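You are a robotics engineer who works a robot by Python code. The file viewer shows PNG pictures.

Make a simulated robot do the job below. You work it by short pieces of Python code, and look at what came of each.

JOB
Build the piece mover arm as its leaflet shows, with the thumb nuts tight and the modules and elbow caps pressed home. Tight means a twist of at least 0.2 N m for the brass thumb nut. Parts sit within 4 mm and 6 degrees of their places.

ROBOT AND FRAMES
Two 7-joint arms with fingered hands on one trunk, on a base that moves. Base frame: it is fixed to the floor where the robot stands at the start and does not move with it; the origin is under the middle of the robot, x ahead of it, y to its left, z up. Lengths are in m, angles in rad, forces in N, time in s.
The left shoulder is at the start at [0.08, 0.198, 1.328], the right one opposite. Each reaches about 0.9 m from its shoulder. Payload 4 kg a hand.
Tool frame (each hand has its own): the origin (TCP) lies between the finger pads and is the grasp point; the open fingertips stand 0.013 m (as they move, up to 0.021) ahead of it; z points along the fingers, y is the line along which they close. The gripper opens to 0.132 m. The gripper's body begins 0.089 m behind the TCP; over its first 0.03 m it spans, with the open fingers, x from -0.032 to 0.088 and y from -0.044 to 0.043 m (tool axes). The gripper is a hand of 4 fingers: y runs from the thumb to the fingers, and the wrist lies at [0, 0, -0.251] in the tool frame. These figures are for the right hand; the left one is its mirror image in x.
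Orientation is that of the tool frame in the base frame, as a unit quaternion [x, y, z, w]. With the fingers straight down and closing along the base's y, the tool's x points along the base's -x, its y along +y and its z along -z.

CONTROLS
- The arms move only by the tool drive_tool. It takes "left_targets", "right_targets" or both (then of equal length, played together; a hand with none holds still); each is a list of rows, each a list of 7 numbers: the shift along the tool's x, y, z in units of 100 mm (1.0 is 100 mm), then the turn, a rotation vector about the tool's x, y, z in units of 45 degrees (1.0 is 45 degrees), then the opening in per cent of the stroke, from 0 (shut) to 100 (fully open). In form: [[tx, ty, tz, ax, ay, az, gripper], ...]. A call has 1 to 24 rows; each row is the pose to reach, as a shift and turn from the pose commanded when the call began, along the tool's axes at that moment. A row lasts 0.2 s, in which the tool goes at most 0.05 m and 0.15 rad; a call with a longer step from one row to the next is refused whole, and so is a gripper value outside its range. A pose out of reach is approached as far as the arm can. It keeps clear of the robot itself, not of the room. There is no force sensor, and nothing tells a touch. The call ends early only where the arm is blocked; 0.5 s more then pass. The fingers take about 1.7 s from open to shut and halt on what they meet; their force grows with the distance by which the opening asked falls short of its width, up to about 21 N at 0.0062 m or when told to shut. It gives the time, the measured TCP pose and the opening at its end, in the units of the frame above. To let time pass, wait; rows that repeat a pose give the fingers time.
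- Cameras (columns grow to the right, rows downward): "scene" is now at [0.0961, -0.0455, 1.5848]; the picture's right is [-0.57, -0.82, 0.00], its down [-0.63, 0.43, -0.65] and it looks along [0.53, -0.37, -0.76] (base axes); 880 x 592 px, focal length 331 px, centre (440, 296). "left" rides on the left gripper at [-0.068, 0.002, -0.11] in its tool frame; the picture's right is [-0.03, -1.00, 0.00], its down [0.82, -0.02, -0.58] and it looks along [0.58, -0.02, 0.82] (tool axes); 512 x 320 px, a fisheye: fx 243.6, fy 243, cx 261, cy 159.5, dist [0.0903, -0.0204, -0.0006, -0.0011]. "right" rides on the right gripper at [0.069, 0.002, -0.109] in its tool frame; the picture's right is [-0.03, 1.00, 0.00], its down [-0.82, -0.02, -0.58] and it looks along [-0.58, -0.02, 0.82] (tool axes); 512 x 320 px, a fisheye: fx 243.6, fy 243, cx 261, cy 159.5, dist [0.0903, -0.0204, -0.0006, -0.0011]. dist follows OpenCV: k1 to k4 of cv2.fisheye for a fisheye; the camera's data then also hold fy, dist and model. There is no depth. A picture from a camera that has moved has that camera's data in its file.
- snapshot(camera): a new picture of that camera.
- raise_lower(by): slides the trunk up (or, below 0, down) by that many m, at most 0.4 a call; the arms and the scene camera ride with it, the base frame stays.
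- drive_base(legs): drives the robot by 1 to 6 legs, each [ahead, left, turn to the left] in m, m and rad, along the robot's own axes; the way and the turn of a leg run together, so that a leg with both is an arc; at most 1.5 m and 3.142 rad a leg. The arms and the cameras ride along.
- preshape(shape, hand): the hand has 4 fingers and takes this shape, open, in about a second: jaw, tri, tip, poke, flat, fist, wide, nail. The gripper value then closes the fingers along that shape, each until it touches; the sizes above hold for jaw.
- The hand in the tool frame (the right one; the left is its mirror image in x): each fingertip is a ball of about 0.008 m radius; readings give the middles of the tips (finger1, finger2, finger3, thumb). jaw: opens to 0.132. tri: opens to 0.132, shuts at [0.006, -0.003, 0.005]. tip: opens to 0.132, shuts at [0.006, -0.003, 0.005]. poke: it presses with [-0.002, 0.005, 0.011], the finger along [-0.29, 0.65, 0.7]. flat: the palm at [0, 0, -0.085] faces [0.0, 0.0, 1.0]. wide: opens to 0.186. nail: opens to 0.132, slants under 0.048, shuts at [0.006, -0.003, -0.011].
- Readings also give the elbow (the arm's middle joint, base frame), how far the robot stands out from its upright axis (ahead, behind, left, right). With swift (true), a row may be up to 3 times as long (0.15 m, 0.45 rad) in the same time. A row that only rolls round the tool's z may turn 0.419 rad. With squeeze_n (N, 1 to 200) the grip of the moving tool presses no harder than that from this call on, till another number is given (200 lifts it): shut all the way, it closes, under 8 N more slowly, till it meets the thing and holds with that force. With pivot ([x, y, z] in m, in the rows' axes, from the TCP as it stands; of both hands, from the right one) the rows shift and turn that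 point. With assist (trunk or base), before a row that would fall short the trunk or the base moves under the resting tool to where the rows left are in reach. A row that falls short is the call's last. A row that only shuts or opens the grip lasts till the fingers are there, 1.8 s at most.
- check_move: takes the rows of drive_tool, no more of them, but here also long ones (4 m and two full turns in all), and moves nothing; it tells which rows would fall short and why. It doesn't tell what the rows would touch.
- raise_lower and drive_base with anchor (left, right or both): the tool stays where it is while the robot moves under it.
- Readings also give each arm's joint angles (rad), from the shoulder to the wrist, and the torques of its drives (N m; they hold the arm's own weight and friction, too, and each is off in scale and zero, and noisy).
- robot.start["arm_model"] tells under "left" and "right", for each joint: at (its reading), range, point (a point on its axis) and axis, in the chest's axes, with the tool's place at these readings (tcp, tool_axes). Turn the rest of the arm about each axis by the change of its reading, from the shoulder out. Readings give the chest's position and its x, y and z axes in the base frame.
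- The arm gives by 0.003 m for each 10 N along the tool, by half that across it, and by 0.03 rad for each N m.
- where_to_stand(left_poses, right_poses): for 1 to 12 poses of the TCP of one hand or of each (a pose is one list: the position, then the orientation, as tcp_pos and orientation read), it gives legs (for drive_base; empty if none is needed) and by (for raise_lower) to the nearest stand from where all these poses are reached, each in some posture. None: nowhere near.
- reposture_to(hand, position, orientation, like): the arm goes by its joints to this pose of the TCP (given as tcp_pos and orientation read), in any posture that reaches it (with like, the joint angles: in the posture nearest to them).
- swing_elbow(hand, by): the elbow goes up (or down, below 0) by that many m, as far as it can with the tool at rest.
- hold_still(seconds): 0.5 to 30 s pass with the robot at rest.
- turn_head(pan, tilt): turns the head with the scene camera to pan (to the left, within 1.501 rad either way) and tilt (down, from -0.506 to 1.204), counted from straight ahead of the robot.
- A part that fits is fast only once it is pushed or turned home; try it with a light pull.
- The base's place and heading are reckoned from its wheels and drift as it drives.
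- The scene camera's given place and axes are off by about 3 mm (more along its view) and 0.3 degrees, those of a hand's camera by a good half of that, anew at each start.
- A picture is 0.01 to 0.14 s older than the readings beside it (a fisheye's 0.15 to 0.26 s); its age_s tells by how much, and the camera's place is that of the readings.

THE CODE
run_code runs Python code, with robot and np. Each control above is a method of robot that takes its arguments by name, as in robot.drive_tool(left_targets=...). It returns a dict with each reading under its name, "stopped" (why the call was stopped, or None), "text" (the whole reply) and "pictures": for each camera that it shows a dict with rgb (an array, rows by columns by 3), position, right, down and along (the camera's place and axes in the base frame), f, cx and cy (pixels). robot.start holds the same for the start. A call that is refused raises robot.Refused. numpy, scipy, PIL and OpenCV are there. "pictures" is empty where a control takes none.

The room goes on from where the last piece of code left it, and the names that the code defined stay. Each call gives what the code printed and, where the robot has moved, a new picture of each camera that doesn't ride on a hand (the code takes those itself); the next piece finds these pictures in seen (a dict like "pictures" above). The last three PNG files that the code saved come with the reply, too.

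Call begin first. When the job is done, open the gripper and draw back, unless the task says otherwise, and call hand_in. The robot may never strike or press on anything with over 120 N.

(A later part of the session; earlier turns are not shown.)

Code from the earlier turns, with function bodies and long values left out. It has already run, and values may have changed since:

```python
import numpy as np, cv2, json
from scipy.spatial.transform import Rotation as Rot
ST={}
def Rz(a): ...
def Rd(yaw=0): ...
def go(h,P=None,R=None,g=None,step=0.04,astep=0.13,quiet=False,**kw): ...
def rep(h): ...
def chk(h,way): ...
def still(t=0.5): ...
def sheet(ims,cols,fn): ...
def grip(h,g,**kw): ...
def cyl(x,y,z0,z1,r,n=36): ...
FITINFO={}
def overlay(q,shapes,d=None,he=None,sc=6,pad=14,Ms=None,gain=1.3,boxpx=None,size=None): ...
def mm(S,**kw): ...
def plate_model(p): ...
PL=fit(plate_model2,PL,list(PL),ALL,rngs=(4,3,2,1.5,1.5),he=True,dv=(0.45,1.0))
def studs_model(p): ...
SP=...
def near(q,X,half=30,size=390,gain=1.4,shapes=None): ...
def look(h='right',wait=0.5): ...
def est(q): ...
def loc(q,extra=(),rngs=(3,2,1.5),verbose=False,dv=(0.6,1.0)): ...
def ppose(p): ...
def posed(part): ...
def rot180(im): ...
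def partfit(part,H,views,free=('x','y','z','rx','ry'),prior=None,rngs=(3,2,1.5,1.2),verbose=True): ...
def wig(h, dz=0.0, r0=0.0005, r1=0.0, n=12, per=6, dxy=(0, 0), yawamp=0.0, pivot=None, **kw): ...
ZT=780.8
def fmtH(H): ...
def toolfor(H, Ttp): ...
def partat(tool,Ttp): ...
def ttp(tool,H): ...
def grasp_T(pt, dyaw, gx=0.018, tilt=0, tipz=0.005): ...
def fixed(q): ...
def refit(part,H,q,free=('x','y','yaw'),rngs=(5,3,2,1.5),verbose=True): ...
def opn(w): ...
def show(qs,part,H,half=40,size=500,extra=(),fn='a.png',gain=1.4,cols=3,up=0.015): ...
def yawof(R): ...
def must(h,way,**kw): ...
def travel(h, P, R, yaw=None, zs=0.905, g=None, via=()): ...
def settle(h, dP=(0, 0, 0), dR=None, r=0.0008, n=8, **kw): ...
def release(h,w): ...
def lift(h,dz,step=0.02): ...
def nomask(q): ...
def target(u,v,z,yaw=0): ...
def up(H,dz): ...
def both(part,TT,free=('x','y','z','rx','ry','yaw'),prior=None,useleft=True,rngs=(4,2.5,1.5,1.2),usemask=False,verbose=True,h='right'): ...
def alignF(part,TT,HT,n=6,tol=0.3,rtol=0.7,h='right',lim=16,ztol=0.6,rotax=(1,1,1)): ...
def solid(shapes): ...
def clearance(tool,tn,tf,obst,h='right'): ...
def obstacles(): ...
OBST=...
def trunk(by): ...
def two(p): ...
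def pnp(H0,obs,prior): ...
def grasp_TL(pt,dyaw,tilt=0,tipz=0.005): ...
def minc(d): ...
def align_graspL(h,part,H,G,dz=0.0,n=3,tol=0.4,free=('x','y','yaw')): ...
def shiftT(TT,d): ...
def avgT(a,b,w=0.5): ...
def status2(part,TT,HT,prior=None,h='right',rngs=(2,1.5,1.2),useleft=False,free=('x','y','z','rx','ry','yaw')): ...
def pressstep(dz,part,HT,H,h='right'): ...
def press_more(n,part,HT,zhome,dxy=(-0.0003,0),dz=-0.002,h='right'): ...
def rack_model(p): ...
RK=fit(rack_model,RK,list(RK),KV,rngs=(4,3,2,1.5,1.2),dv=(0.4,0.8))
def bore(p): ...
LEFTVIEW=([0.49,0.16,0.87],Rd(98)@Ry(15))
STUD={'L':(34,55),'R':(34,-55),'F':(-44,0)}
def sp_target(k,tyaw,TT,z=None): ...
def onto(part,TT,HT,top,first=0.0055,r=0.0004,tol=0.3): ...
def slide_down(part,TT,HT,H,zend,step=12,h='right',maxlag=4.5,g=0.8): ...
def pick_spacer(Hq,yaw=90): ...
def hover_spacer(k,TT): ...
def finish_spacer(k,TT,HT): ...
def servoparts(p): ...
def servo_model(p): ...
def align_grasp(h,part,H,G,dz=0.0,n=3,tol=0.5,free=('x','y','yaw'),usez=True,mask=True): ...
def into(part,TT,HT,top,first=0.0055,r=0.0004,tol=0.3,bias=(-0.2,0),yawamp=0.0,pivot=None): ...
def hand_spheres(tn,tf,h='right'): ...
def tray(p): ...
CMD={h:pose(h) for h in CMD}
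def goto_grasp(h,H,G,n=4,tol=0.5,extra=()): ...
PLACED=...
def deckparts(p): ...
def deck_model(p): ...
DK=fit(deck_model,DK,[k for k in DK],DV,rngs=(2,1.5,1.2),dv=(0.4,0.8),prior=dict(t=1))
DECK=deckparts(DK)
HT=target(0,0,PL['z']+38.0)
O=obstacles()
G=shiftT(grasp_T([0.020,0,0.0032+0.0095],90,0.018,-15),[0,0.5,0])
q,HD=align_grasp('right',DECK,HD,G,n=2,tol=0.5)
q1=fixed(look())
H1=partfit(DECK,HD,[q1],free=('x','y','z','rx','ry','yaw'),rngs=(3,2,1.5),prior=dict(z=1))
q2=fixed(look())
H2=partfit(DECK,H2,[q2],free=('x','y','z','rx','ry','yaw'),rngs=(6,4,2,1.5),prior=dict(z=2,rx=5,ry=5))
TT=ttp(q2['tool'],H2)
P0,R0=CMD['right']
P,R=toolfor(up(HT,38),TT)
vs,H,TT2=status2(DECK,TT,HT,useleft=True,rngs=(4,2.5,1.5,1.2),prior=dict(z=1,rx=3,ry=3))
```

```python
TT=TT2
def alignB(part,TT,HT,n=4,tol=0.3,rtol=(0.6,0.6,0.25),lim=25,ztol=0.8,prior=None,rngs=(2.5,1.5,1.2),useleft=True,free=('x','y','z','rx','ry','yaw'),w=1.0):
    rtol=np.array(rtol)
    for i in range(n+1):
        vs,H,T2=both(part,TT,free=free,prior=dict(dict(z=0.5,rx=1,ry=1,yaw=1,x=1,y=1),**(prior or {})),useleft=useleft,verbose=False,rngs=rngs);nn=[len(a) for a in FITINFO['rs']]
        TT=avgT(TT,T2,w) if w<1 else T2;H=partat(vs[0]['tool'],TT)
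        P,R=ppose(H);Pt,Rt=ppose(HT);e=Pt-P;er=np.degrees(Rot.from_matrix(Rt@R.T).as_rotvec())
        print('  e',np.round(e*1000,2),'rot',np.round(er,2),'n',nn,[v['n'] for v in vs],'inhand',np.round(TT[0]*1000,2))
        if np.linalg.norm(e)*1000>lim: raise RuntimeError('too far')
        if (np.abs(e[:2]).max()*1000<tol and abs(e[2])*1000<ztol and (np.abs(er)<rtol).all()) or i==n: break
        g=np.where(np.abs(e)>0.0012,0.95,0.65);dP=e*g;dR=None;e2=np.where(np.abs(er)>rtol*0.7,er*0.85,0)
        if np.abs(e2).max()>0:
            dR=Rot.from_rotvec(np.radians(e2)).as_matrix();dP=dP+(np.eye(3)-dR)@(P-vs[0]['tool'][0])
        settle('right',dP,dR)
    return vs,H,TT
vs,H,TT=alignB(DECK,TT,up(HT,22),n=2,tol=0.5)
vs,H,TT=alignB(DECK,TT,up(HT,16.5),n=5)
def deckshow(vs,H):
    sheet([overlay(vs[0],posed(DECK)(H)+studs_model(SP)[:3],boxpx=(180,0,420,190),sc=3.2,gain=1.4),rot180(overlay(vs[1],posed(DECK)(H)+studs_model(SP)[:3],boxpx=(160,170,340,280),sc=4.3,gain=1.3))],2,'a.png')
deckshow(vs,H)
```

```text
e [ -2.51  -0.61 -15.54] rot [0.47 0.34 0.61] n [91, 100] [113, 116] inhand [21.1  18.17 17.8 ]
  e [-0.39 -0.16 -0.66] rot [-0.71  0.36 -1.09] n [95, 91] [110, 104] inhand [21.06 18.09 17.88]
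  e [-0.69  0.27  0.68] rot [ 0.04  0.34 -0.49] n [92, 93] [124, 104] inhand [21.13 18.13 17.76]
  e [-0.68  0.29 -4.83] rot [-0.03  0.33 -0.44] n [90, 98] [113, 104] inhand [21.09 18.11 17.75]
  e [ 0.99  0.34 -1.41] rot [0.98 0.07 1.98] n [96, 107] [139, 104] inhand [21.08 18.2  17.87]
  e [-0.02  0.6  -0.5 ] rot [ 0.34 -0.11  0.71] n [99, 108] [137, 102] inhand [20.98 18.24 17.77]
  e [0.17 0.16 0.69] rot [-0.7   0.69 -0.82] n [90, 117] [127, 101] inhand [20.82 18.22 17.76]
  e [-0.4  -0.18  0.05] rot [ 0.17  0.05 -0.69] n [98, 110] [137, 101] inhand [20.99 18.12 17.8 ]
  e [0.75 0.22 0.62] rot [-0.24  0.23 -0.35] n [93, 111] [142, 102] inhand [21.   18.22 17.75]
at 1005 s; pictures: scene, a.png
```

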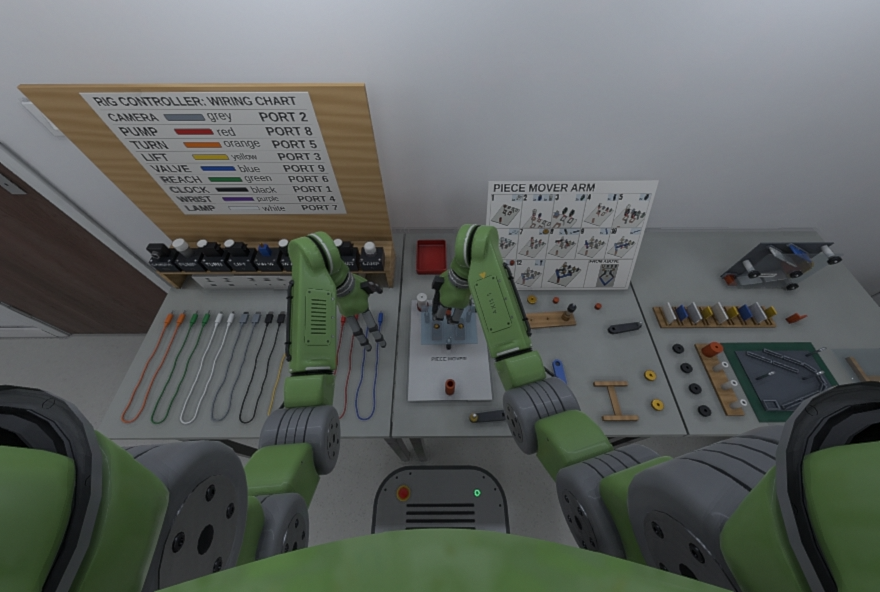

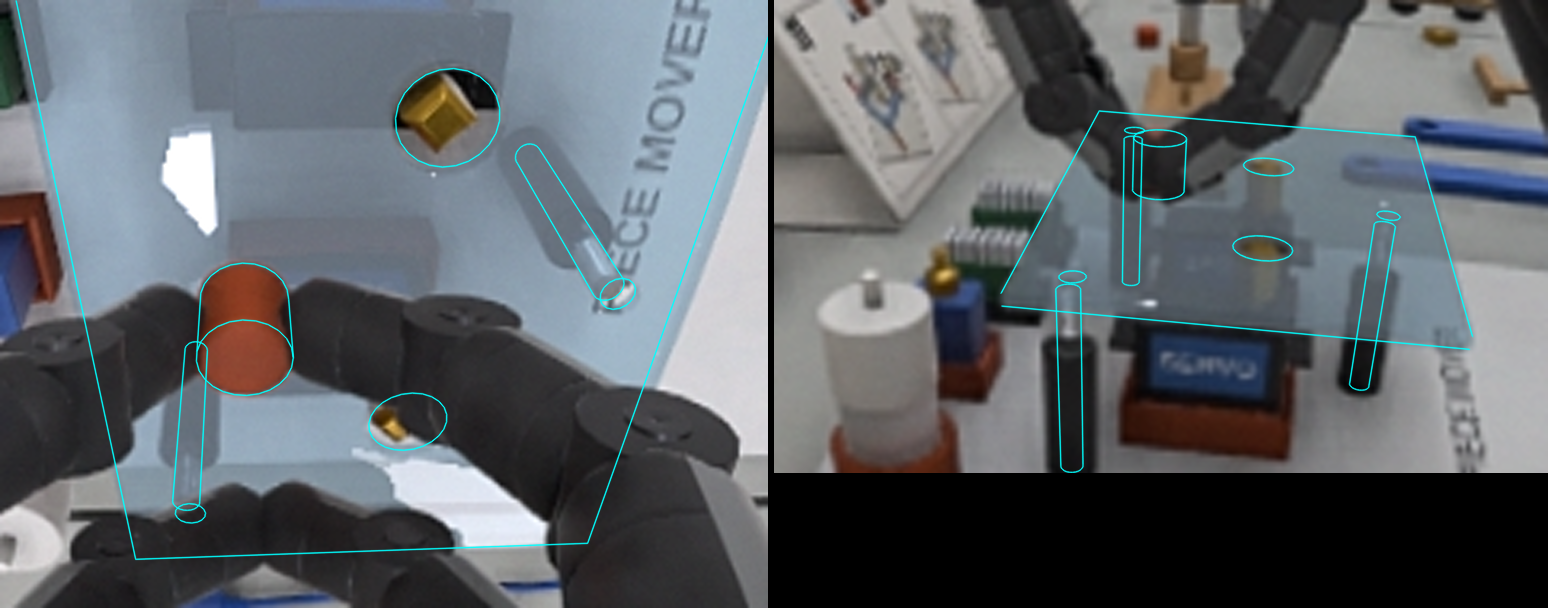

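```python
for k in range(4):
    vs,H,T2=status2(DECK,TT,HT,useleft=True,rngs=(2.5,1.5,1.2),prior=dict(z=0.5,rx=1,ry=1,yaw=1))
    print('   tool rot',np.round(np.degrees(Rot.from_matrix(vs[0]['tool'][1]@CMD['right'][1].T).as_rotvec()),2),'inhand rot',np.round(np.degrees(Rot.from_matrix(G[1].T@T2[1]).as_rotvec()),2))
```

```text
x=-0.78 y=-0.17 z=15.84 rx=0.20 ry=-0.25 yaw=0.34 inhand [20.96 18.25 17.79] lag [ 1.69 -0.84 -0.86] tq [12.22, 10.85, 6.33] [95, 116]
   tool rot [ 0.03 -0.3   0.21] inhand rot [ 0.3  -0.7   0.17]
x=-0.82 y=-0.09 z=15.81 rx=0.27 ry=-0.21 yaw=0.33 inhand [20.9  18.29 17.85] lag [ 1.68 -0.84 -0.85] tq [12.24, 10.73, 6.56] [93, 115]
   tool rot [ 0.03 -0.3   0.21] inhand rot [ 0.38 -0.66  0.17]
x=-0.77 y=-0.10 z=15.81 rx=0.25 ry=-0.14 yaw=0.27 inhand [20.9  18.23 17.84] lag [ 1.68 -0.83 -0.87] tq [12.3, 10.71, 6.18] [93, 114]
   tool rot [ 0.03 -0.3   0.21] inhand rot [ 0.35 -0.59  0.11]
x=-0.85 y=-0.16 z=15.83 rx=0.20 ry=-0.30 yaw=0.34 inhand [20.96 18.3  17.81] lag [ 1.68 -0.83 -0.86] tq [12.27, 10.78, 6.83] [93, 116]
   tool rot [ 0.03 -0.3   0.21] inhand rot [ 0.31 -0.75  0.17]
at 1007 s; pictures: scene
```

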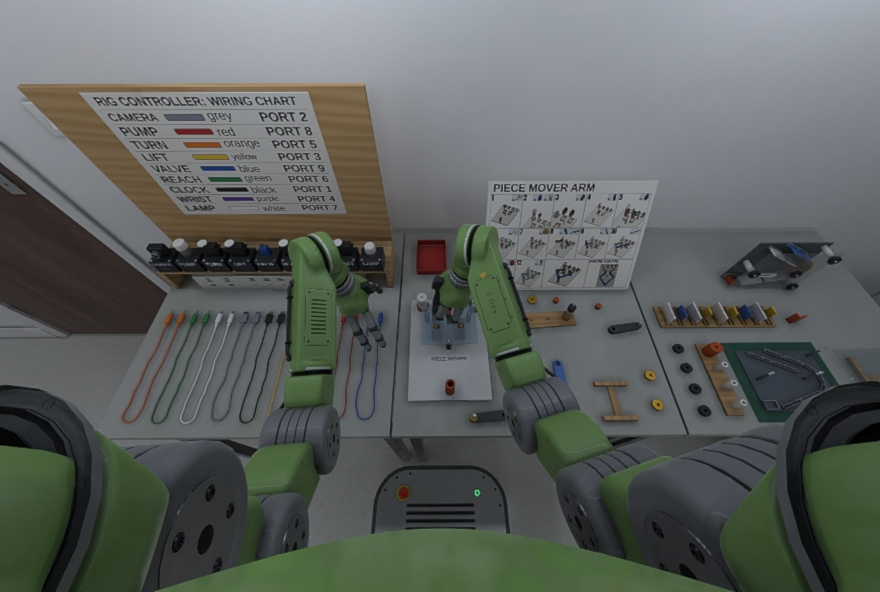

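```python
TT=T2
wig('right',-0.0045,0.0004,0.0004,n=18,dxy=(0.0006,0.0001))
vs,H,T2=status2(DECK,TT,HT,useleft=True,rngs=(4,2.5,1.5,1.2),prior=dict(z=1,rx=3,ry=3,yaw=2))
deckshow(vs,H)
```

```text
x=0.79 y=0.01 z=12.17 rx=-0.61 ry=0.39 yaw=-0.11 inhand [20.88 18.43 17.89] lag [ 2.94 -0.91  0.  ] tq [12.81, 11.21, 6.97] [92, 96]
at 1012 s; pictures: scene, a.png
```

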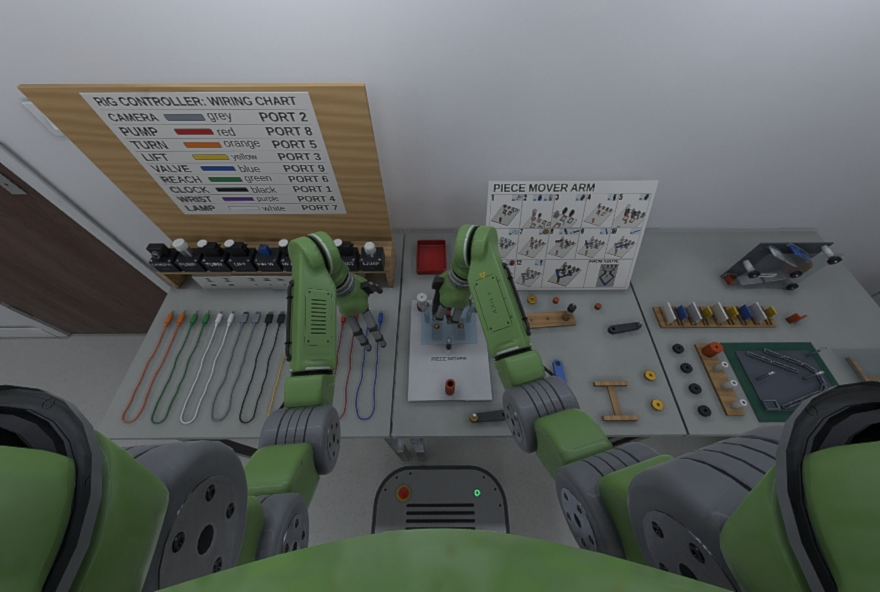

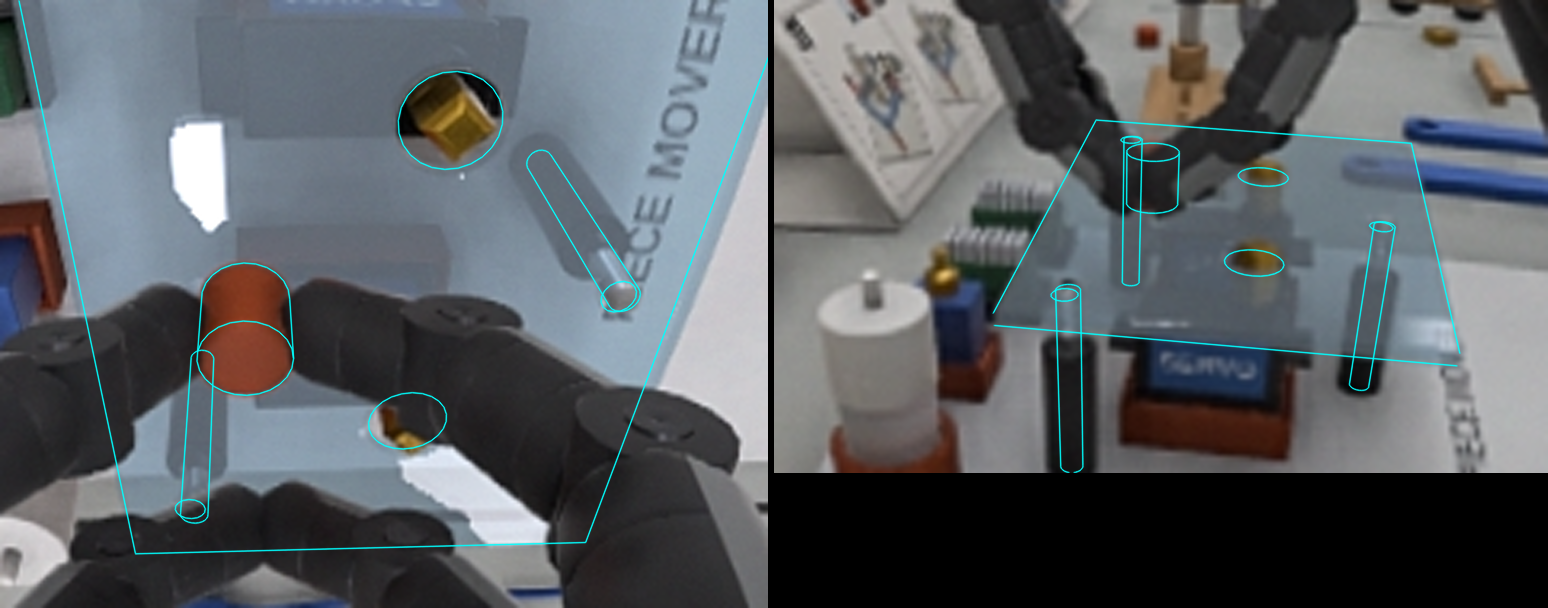

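```python
for dz in(-0.005,-0.005):
    wig('right',dz,0.0002,0.0002,n=8,per=4,dxy=(-(H['x']-HT['x'])*0.7e-3,-(H['y']-HT['y'])*0.6e-3))
    vs,H,T2=status2(DECK,TT,HT,useleft=True,rngs=(3,1.5,1.2),prior=dict(z=1,rx=3,ry=3,yaw=2))
    if abs(H['rx'])>2 or abs(H['ry'])>2: break
else:
    wig('right',-(H['z']-HT['z']-0.3)*1e-3,0.0001,0.0001,n=4,per=4)
    vs,H,T2=status2(DECK,TT,HT,useleft=True,rngs=(3,1.5,1.2),prior=dict(z=1,rx=3,ry=3,yaw=2))
    print(clearance(vs[0]['tool'],18,18,obstacles()))
    release('right',20);must('right',[(CMD['right'][0]+[0,0,0.05],None,None)],step=0.01);grip('right',100)
    vs=[loc(look()),loc(look('left',0))]
    H=partfit(DECK,HT,vs,free=('x','y','z','rx','ry','yaw'),prior=dict(z=3),rngs=(3,2,1.5));print(fmtH(HT))
sheet([overlay(vs[0],posed(DECK)(H),boxpx=(150,0,400,190),sc=3,gain=1.4),rot180(overlay(vs[1],posed(DECK)(H),boxpx=(160,160,340,280),sc=4.3,gain=1.3))],2,'a.png')
```

```text
x=0.74 y=0.58 z=7.25 rx=-0.56 ry=0.12 yaw=-0.04 inhand [20.76 18.31 18.07] lag [ 3.3  -0.51  0.24] tq [12.7, 10.83, 6.56] [84, 107]
x=-0.39 y=0.33 z=2.60 rx=-1.77 ry=0.00 yaw=-0.55 inhand [21.35 18.43 17.76] lag [2.77 0.31 0.43] tq [12.6, 11.16, 6.51] [87, 104]
x=-0.23 y=0.01 z=1.45 rx=-2.13 ry=-0.49 yaw=-0.68 inhand [20.99 18.37 18.32] lag [ 2.82 -0.51  2.07] tq [10.29, 8.93, 5.23] [90, 117]
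{'servoL': 1.4, 'studL': 12.3, 'servoR': 13.8, 'spL': 19.9}
n [153, 155] mad 0.27 x=488.77(0.07) y=-26.63(0.12) z=827.17(0.13) rx=-0.04(0.13) ry=-0.07(0.18) yaw=0.09(0.12)
x=489.11 y=-26.38 z=827.45 rx=0.00 ry=0.00 yaw=0.41
at 1024 s; pictures: scene, a.png
```

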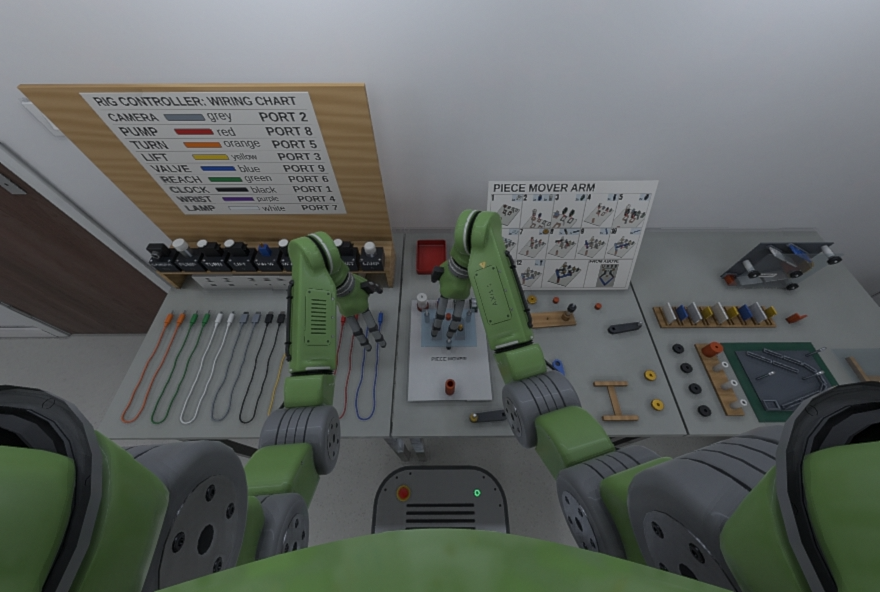

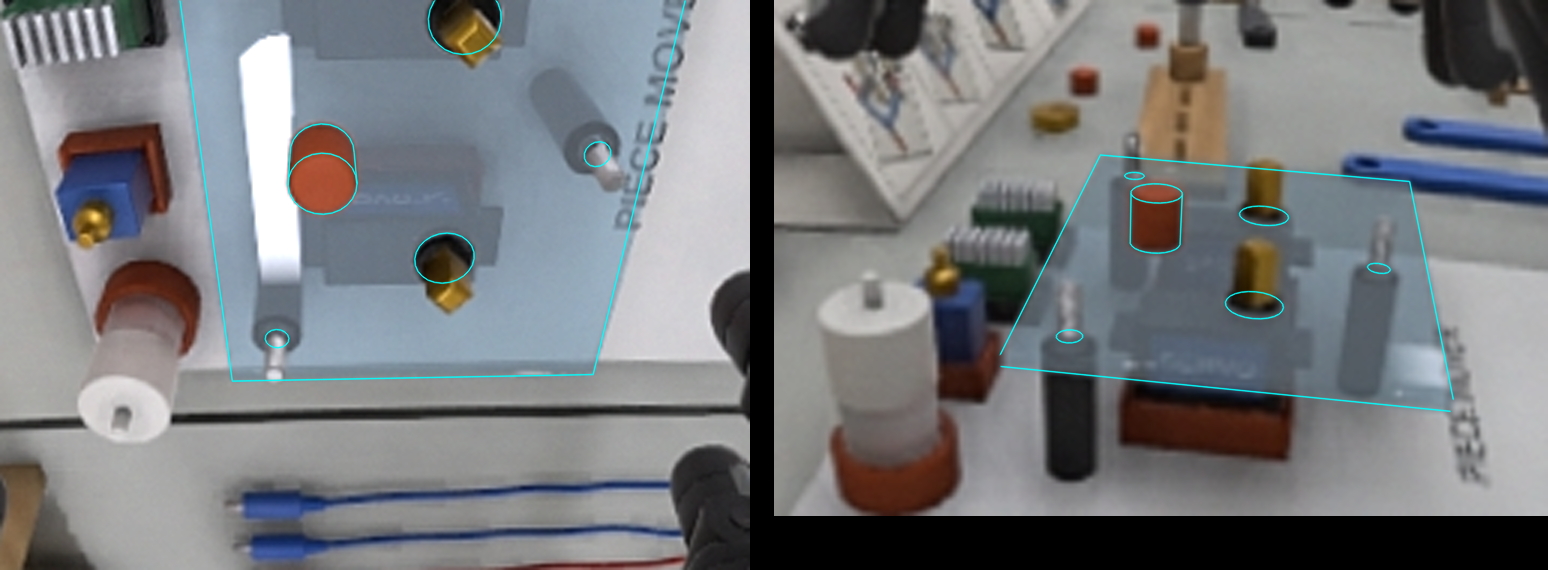

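```python
HDK=H;OBST['deck']=[posed(DECK)(HDK)[0],posed(DECK)(HDK)[6]];PLACED+=solid([posed(DECK)(HDK)[6]])
ZDECK=HDK['z']+3.2
NUT=[mm(cyl(0,0,0,10,12.6,36),feat='yellow+',thr=8,mode='ts',draw='tbsf'),mm(cyl(0,0,9.5,10,3.3,16),feat='dark',thr=12,mode='T')]
NUTS=[dict(x=RK['nx'],y=RK['ny']),dict(x=DK['x1'],y=DK['y1']),dict(x=DK['x2'],y=DK['y2'])]
for n_ in NUTS: n_.update(z=ZT,rx=0,ry=0,yaw=0)
OBST['cap1']=[mm(cyl(RK['cx'],RK['cy'],ZT,793,8))]
def nut_hover(Hn,yaw):
    G=grasp_T([0,0,0.0084],yaw,0.0,0);P,R=toolfor(Hn,G);print(P,clearance((P,R),22,22,obstacles()))
    grip('right',opn(26),squeeze_n=200);travel('right',P+[0,0,0.04],R,yaw=yaw,zs=0.89)
    q=fixed(look());Hn=refit(NUT,Hn,q,free=('x','y'),rngs=(6,3,1.5))
    P,R=toolfor(Hn,G);go('right',P+[0,0,0.004],R,step=0.012,quiet=True)
    q,Hn=align_grasp('right',NUT,Hn,G,dz=0.004,free=('x','y'),n=3,tol=0.6)
    return q,Hn,G
q,Hn,G=nut_hover(NUTS[0],0)
def tqavg(h='right',n=4):
    T=[]
    for _ in range(n): still(0.5);T.append(ST[h+'_joint torques'])
    return np.mean(T,0)
t0=tqavg();print(t0)
for k in range(4):
    lift('right',-0.002 if k<1 else -0.001,0.001);q=fixed(look());t=tqavg(n=2);print('cmd',round(CMD['right'][0][2]*1000,1),'z',np.round(q['tool'][0]*1000,1),'dtq',(t-t0)[1:4].round(2))
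    if (t-t0)[1]<-1.5 or q['tool'][0][2]<(ZT+13.2)*1e-3: break
show([q],NUT,Hn,half=60,up=0.005)
```

```text
[ 0.5901 -0.2648  0.7942] {'table': 0.4, 'leaflet': 9.2, 'rack': 16.3, 'cap1': 21.0}
n [42] mad 0.27 x=590.38(0.17) y=-264.45(0.13)
  align [ 589.13 -264.67    0.  ] n 31 e [-2.06  0.41  1.  ] rot [ 0.19  0.28 -0.02]
  align [ 590.66 -264.71    0.  ] n 31 e [-0.34 -0.04 -0.79] rot [0.21 0.36 0.03]
[-0.83   15.4375 10.62    6.1825 -0.11    0.1875  0.045 ]
cmd 796.8 z [ 591.3 -264.9  797.7] dtq [-0.07  0.03  0.12]
cmd 795.8 z [ 590.9 -264.   796.2] dtq [0.02 0.15 0.31]
cmd 794.8 z [ 590.7 -264.7  795.8] dtq [0.07 0.13 0.19]
cmd 793.8 z [ 591.  -265.8  794.6] dtq [-0.05  0.04  0.13]
at 1046 s; pictures: scene, a.png
```

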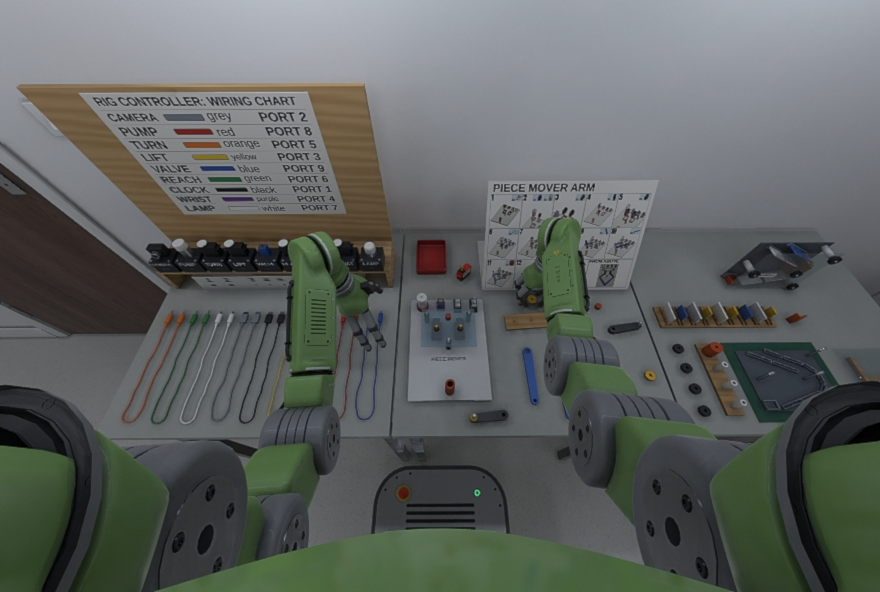

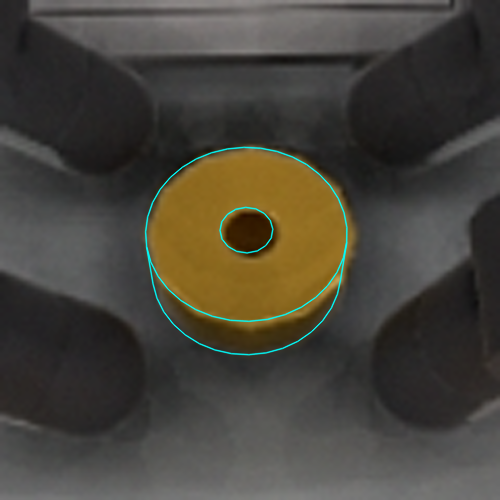

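```python
import inspect
go('right',CMD['right'][0]+[0,-0.0006,-0.0003],step=0.002,quiet=True)
print(grip('right',0,squeeze_n=7), np.round(np.array(ST['right_fingertips'])*1000,1))
q1=fixed(look())
print(grip('right',0,squeeze_n=21), np.round(np.array(ST['right_fingertips'])*1000,1))
q2=fixed(look());print(q2['tool'][0])
show([q1,q2],NUT,Hn,half=60,size=700,up=0.005)
```

```text
0.0105 [[ 17.6  13.6   5. ]
 [-18.1  14.1   5.1]
 [-18.4 -14.3   5.3]
 [ 18.1 -12.5   5.2]]
0.0001 [[ 17.9   3.8   3. ]
 [-17.6   3.    4.4]
 [-18.   -4.2   4.4]
 [ 19.   -2.8   4.1]]
[ 0.5913 -0.2664  0.7934]
at 1049 s; pictures: scene, a.png
```

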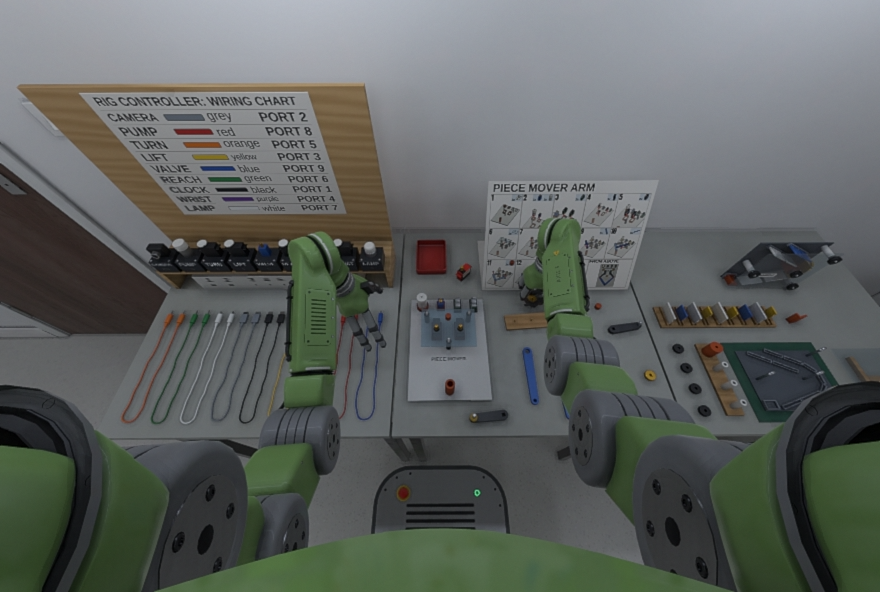

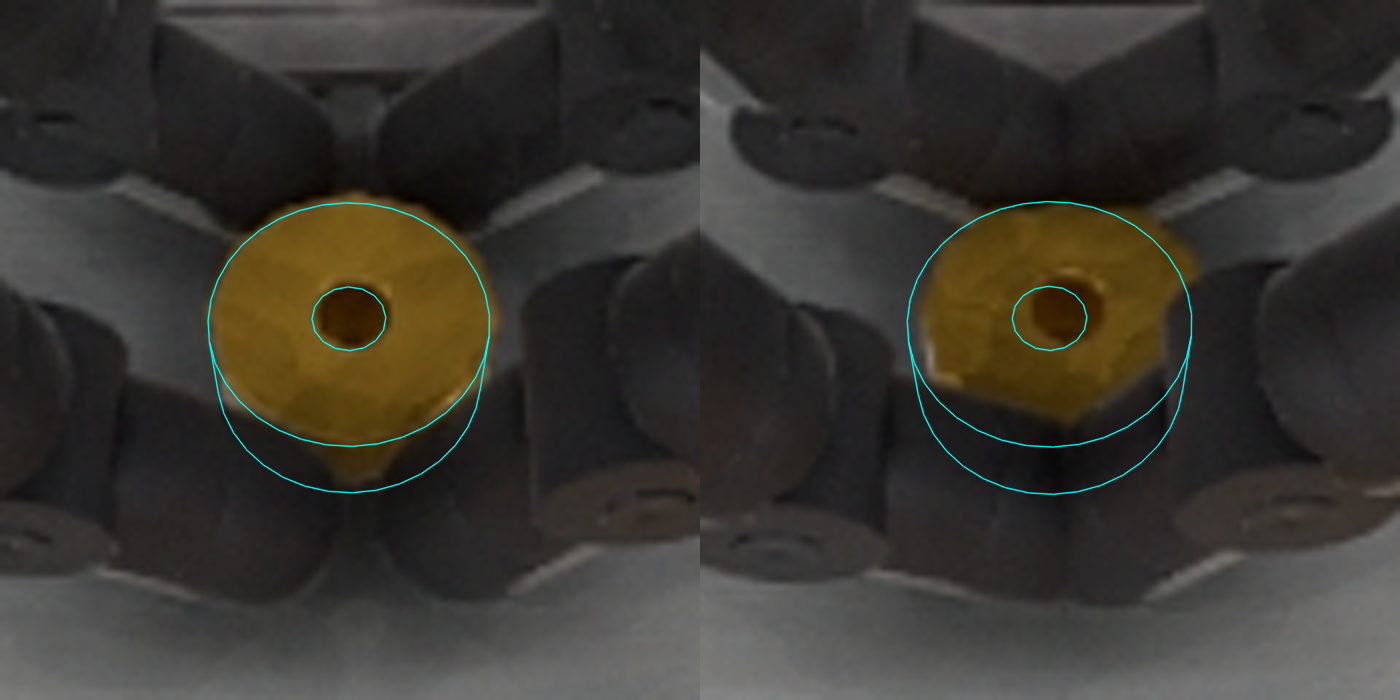

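```python
release('right',26);q0=fixed(look())
Hn=refit(NUT,Hn,q0,free=('x','y'),rngs=(3,2,1.5))
print(grip('right',0,squeeze_n=7), np.round(np.array(ST['right_fingertips'])*1000,1))
q1=fixed(look());H1=refit(NUT,Hn,nomask(q1),free=('x','y'),rngs=(3,2,1.5))
print(q1['tool'][0]);
show([q0,q1],NUT,H1,half=60,size=700,up=0.005)
```

```text
n [4] mad 0.74 x=591.07(0.38) y=-263.15(0.86)
0.0001 [[ 17.9   2.9   3.7]
 [-18.1   3.8   4.5]
 [-18.1  -3.3   4.6]
 [ 19.5  -4.5   4.1]]
n [11] mad 0.29 x=590.30(0.27) y=-262.79(0.26)
[ 0.5908 -0.2651  0.7946]
at 1053 s; pictures: scene, a.png
```

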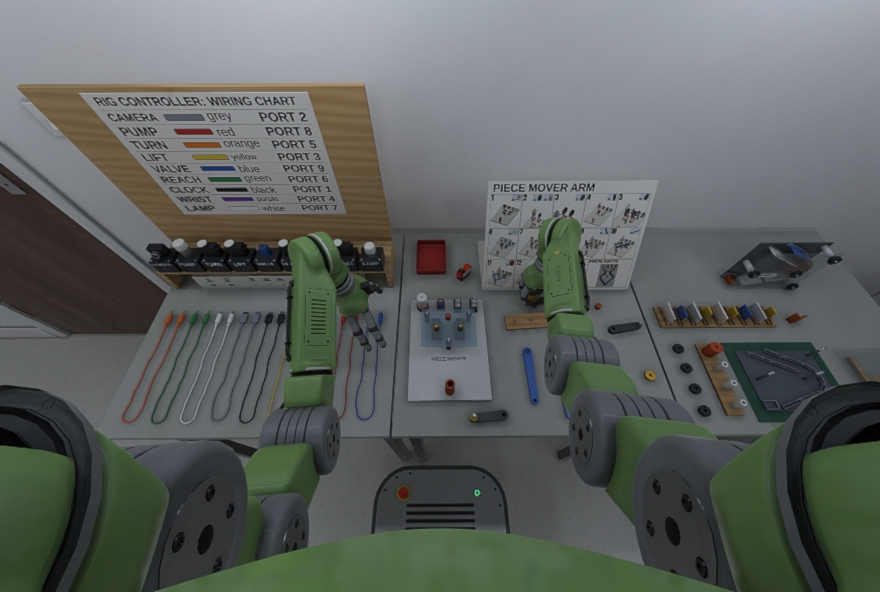

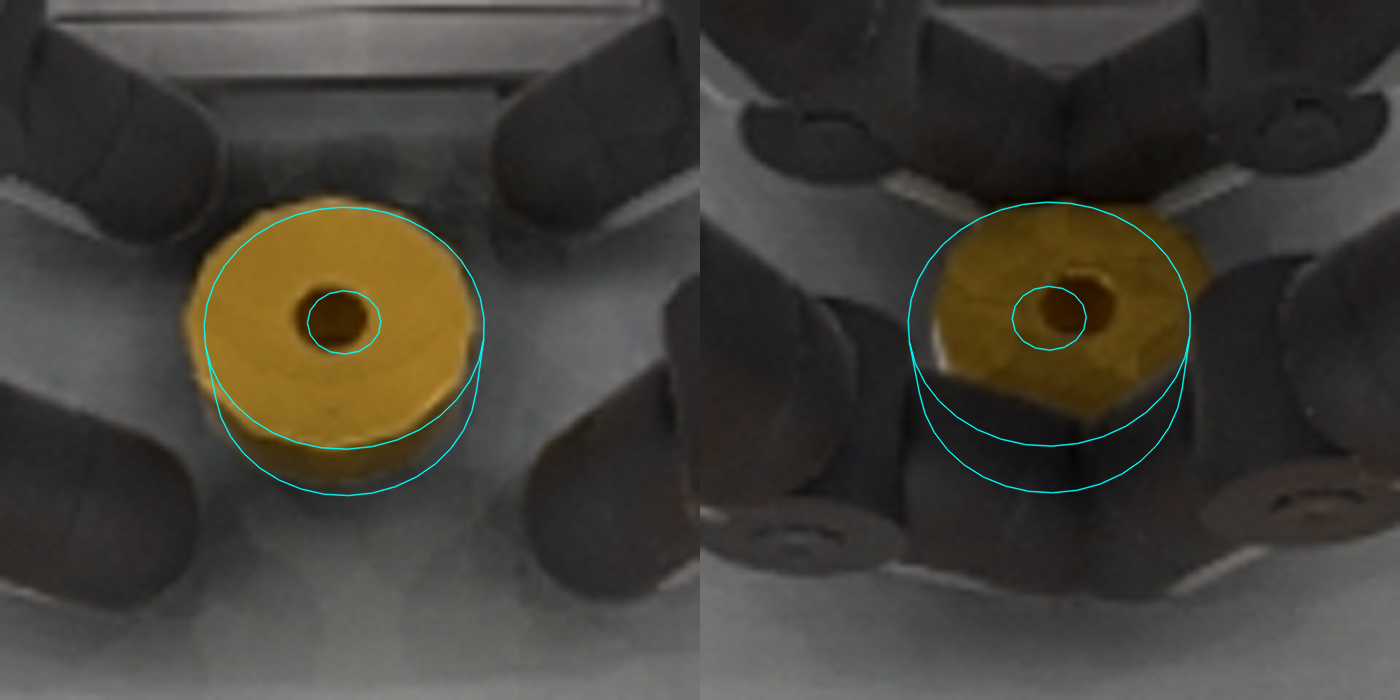

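```python
NUT=[dict(mm(cyl(0,0,0,10,13.0,36) if False else cyl(0,0,0,10,13.0),feat='yellow+',thr=8,mode='ts'),draw='tbsf'),NUT[1]] if False else NUT
N0=dict(NUT[0]);V=N0['V'].copy();V[:,:2]*=13/12.6;N0['V']=V;NUT=[N0,NUT[1]]
release('right',28);q0=fixed(look())
Hn=refit(NUT,Hn,nomask(q0),free=('x','y'),rngs=(8,5,3,2,1.5))
print(q0['tool'][0], q0['tips'])
show([q0],NUT,Hn,half=60,size=700,up=0.005)
```

```text
n [46] mad 0.31 x=590.19(0.14) y=-265.08(0.11)
[ 0.5907 -0.2651  0.7942] [[ 17.8  21.8   5.5]
 [-17.4  21.4   4.6]
 [-17.9 -21.2   5.2]
 [ 19.6 -21.8   5.2]]
at 1055 s; pictures: scene, a.png
```

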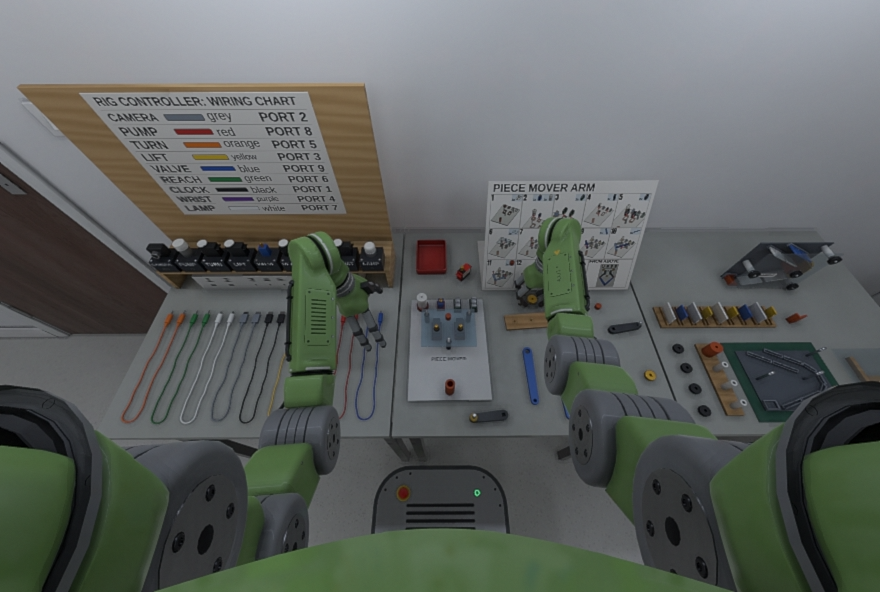

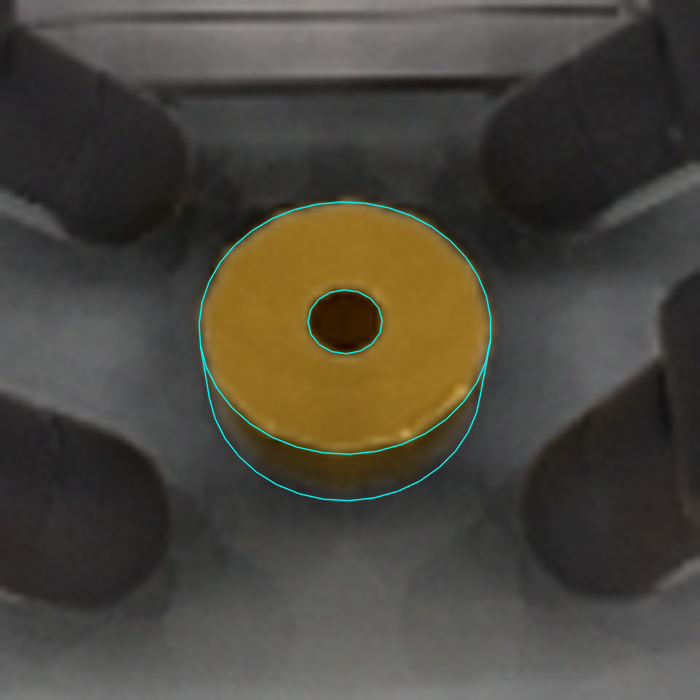

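```python
print(grip('right',opn(6),squeeze_n=200), np.round(np.array(ST['right_fingertips'])*1000,1).tolist())
print(grip('right',opn(1.3),squeeze_n=200), np.round(np.array(ST['right_fingertips'])*1000,1).tolist())
q1=fixed(look());H1=refit(NUT,Hn,nomask(q1),free=('x','y'),rngs=(3,2,1.5));TT=ttp(q1['tool'],H1);print(TT[0],q1['tips'].tolist())
lift('right',0.012,step=0.004)
q2=fixed(look());H2=partat(q2['tool'],TT);print(q2['tool'][0],q2['tips'].tolist())
sheet([near(q,ppose(H)[0]+[0,0,0.005],half=60,size=700,shapes=posed(NUT)(H)).rotate(180) for q,H in [(q1,H1),(q2,H2)]],2,'a.png')
```

```text
0.006 [[17.7, 2.7, 1.9], [-18.8, 3.8, 1.8], [-18.5, -5.2, 3.2], [19.1, -7.1, 2.8]]
0.0026 [[17.6, 1.3, 1.1], [-17.3, 2.2, 1.8], [-17.6, -3.3, 3.5], [19.1, -6.9, 3.1]]
n [31] mad 0.57 x=590.17(0.19) y=-266.60(0.14)
[ 0.0006 -0.0009  0.0137] [[18.2, 1.7, 3.5], [-18.4, 4.5, 5.4], [-18.1, -2.9, 5.3], [19.400000000000002, -5.2, 4.8]]
[ 0.5908 -0.2655  0.8051] [[18.2, 1.7, 3.5], [-18.4, 4.5, 5.4], [-17.0, -2.8, 3.8], [19.400000000000002, -5.2, 4.8]]
at 1059 s; pictures: scene, a.png
```

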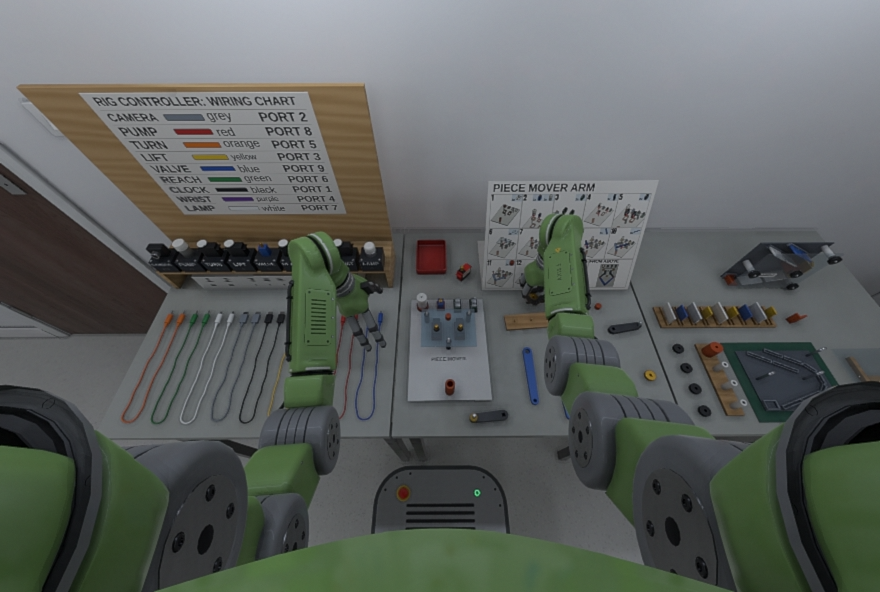

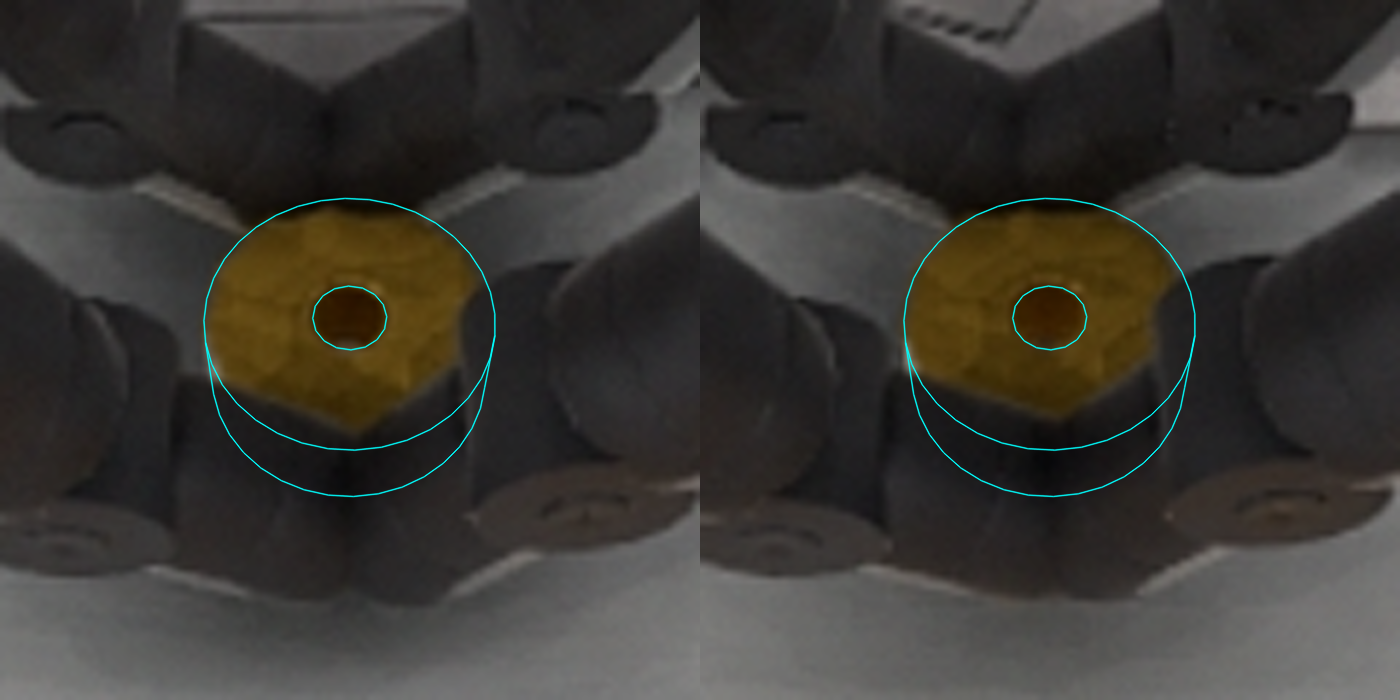

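```python
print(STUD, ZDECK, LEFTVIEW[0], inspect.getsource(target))
lift('right',0.09,step=0.02)
HT=target(*STUD['R'],ZDECK,0);print(HT)
for yw in [180,190,200,210,220]:
    P=np.array([HT['x'],HT['y'],870])*1e-3
    print(yw,clearance((P-[0,0,0.026],Rd(yw)),4,4,obstacles()))
travel('right',np.array([HT['x'],HT['y'],880])*1e-3,Rd(200),yaw=200,zs=0.895);rep('right')
q=look();H=partat(est(q),TT);q=loc(q,posed(NUT)(H));H=partat(q['tool'],TT);ql=loc(look('left',0),posed(NUT)(H));print(fmtH(H))
show([q,ql],NUT,H,half=50,size=700,up=0.0)
```

```text
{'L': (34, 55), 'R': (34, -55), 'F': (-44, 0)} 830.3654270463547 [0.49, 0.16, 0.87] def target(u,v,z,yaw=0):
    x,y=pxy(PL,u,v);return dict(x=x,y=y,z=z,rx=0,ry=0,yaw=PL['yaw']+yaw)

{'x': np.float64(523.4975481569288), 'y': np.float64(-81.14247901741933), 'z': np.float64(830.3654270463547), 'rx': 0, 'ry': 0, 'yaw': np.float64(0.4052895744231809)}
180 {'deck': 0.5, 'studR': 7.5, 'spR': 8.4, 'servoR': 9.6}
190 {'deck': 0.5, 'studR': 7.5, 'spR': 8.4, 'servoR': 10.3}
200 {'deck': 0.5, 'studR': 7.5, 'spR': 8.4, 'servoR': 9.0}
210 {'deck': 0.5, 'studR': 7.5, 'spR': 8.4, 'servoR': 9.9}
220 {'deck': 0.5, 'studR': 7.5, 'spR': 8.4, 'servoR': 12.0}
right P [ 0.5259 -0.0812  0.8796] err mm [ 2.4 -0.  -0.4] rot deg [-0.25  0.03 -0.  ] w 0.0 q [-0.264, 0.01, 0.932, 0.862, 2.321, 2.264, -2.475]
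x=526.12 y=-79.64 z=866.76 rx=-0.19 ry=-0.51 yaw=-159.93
at 1068 s; pictures: scene, a.png
```

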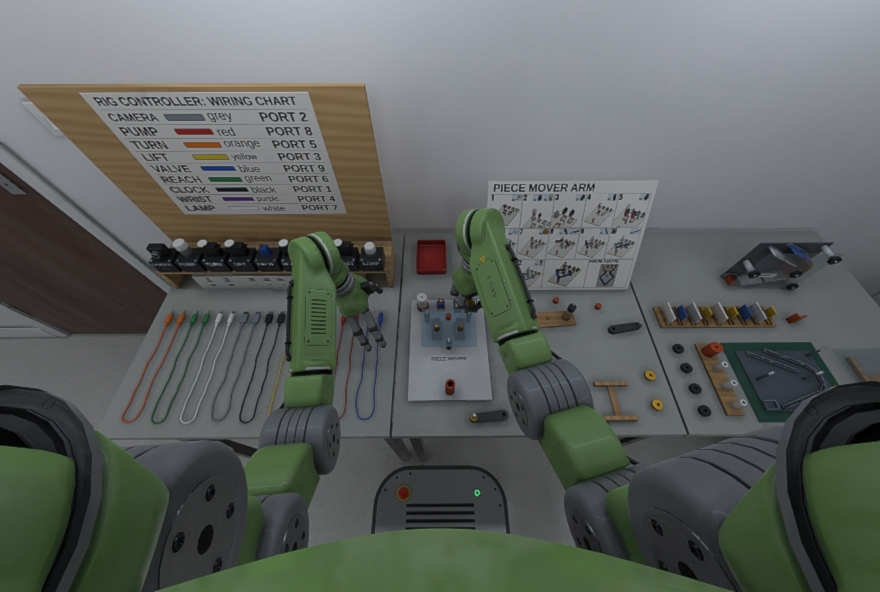

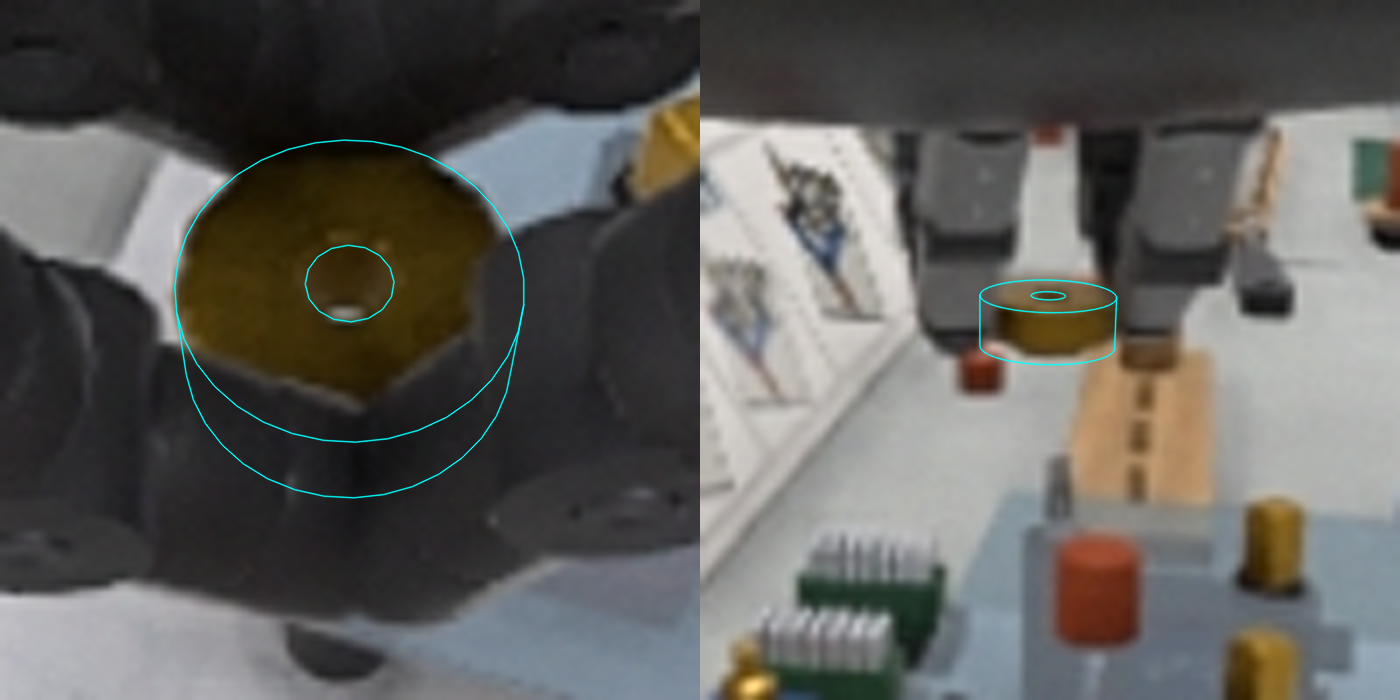

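```python
HT['yaw']=200-360
top=842-ZDECK
go('right',CMD['right'][0]+[-0.002,-0.001,-0.014],step=0.01,quiet=True)
q,H=alignF(NUT,TT,up(HT,top+6),n=1,lim=25,rotax=(1,1,0))
q,H=alignF(NUT,TT,up(HT,top+2),tol=0.3,rotax=(1,1,0),n=4,ztol=1.0)
ql=loc(look('left',0),posed(NUT)(H));print(fmtH(H))
st=[dict(S,col=(255,0,255)) for S in studs_model(SP)[:3]]
show([q,ql],NUT,H,half=40,size=700,up=0.0,extra=[st[1]])
```

```text
e [ 0.25  0.14 -5.1 ] rot [ 0.16  0.49 -0.  ] n 156 mad 0.17
  e [-0.64 -0.72 -0.32] rot [ 0.19  0.48 -0.  ] n 150 mad 0.16
  e [-0.67 -0.73 -4.32] rot [ 0.19  0.48 -0.  ] n 149 mad 0.14
  e [0.16 0.14 0.83] rot [ 0.2   0.49 -0.  ] n 143 mad 0.20
x=523.34 y=-81.28 z=843.17 rx=-0.20 ry=-0.49 yaw=-159.95
at 1075 s; pictures: scene, a.png
```

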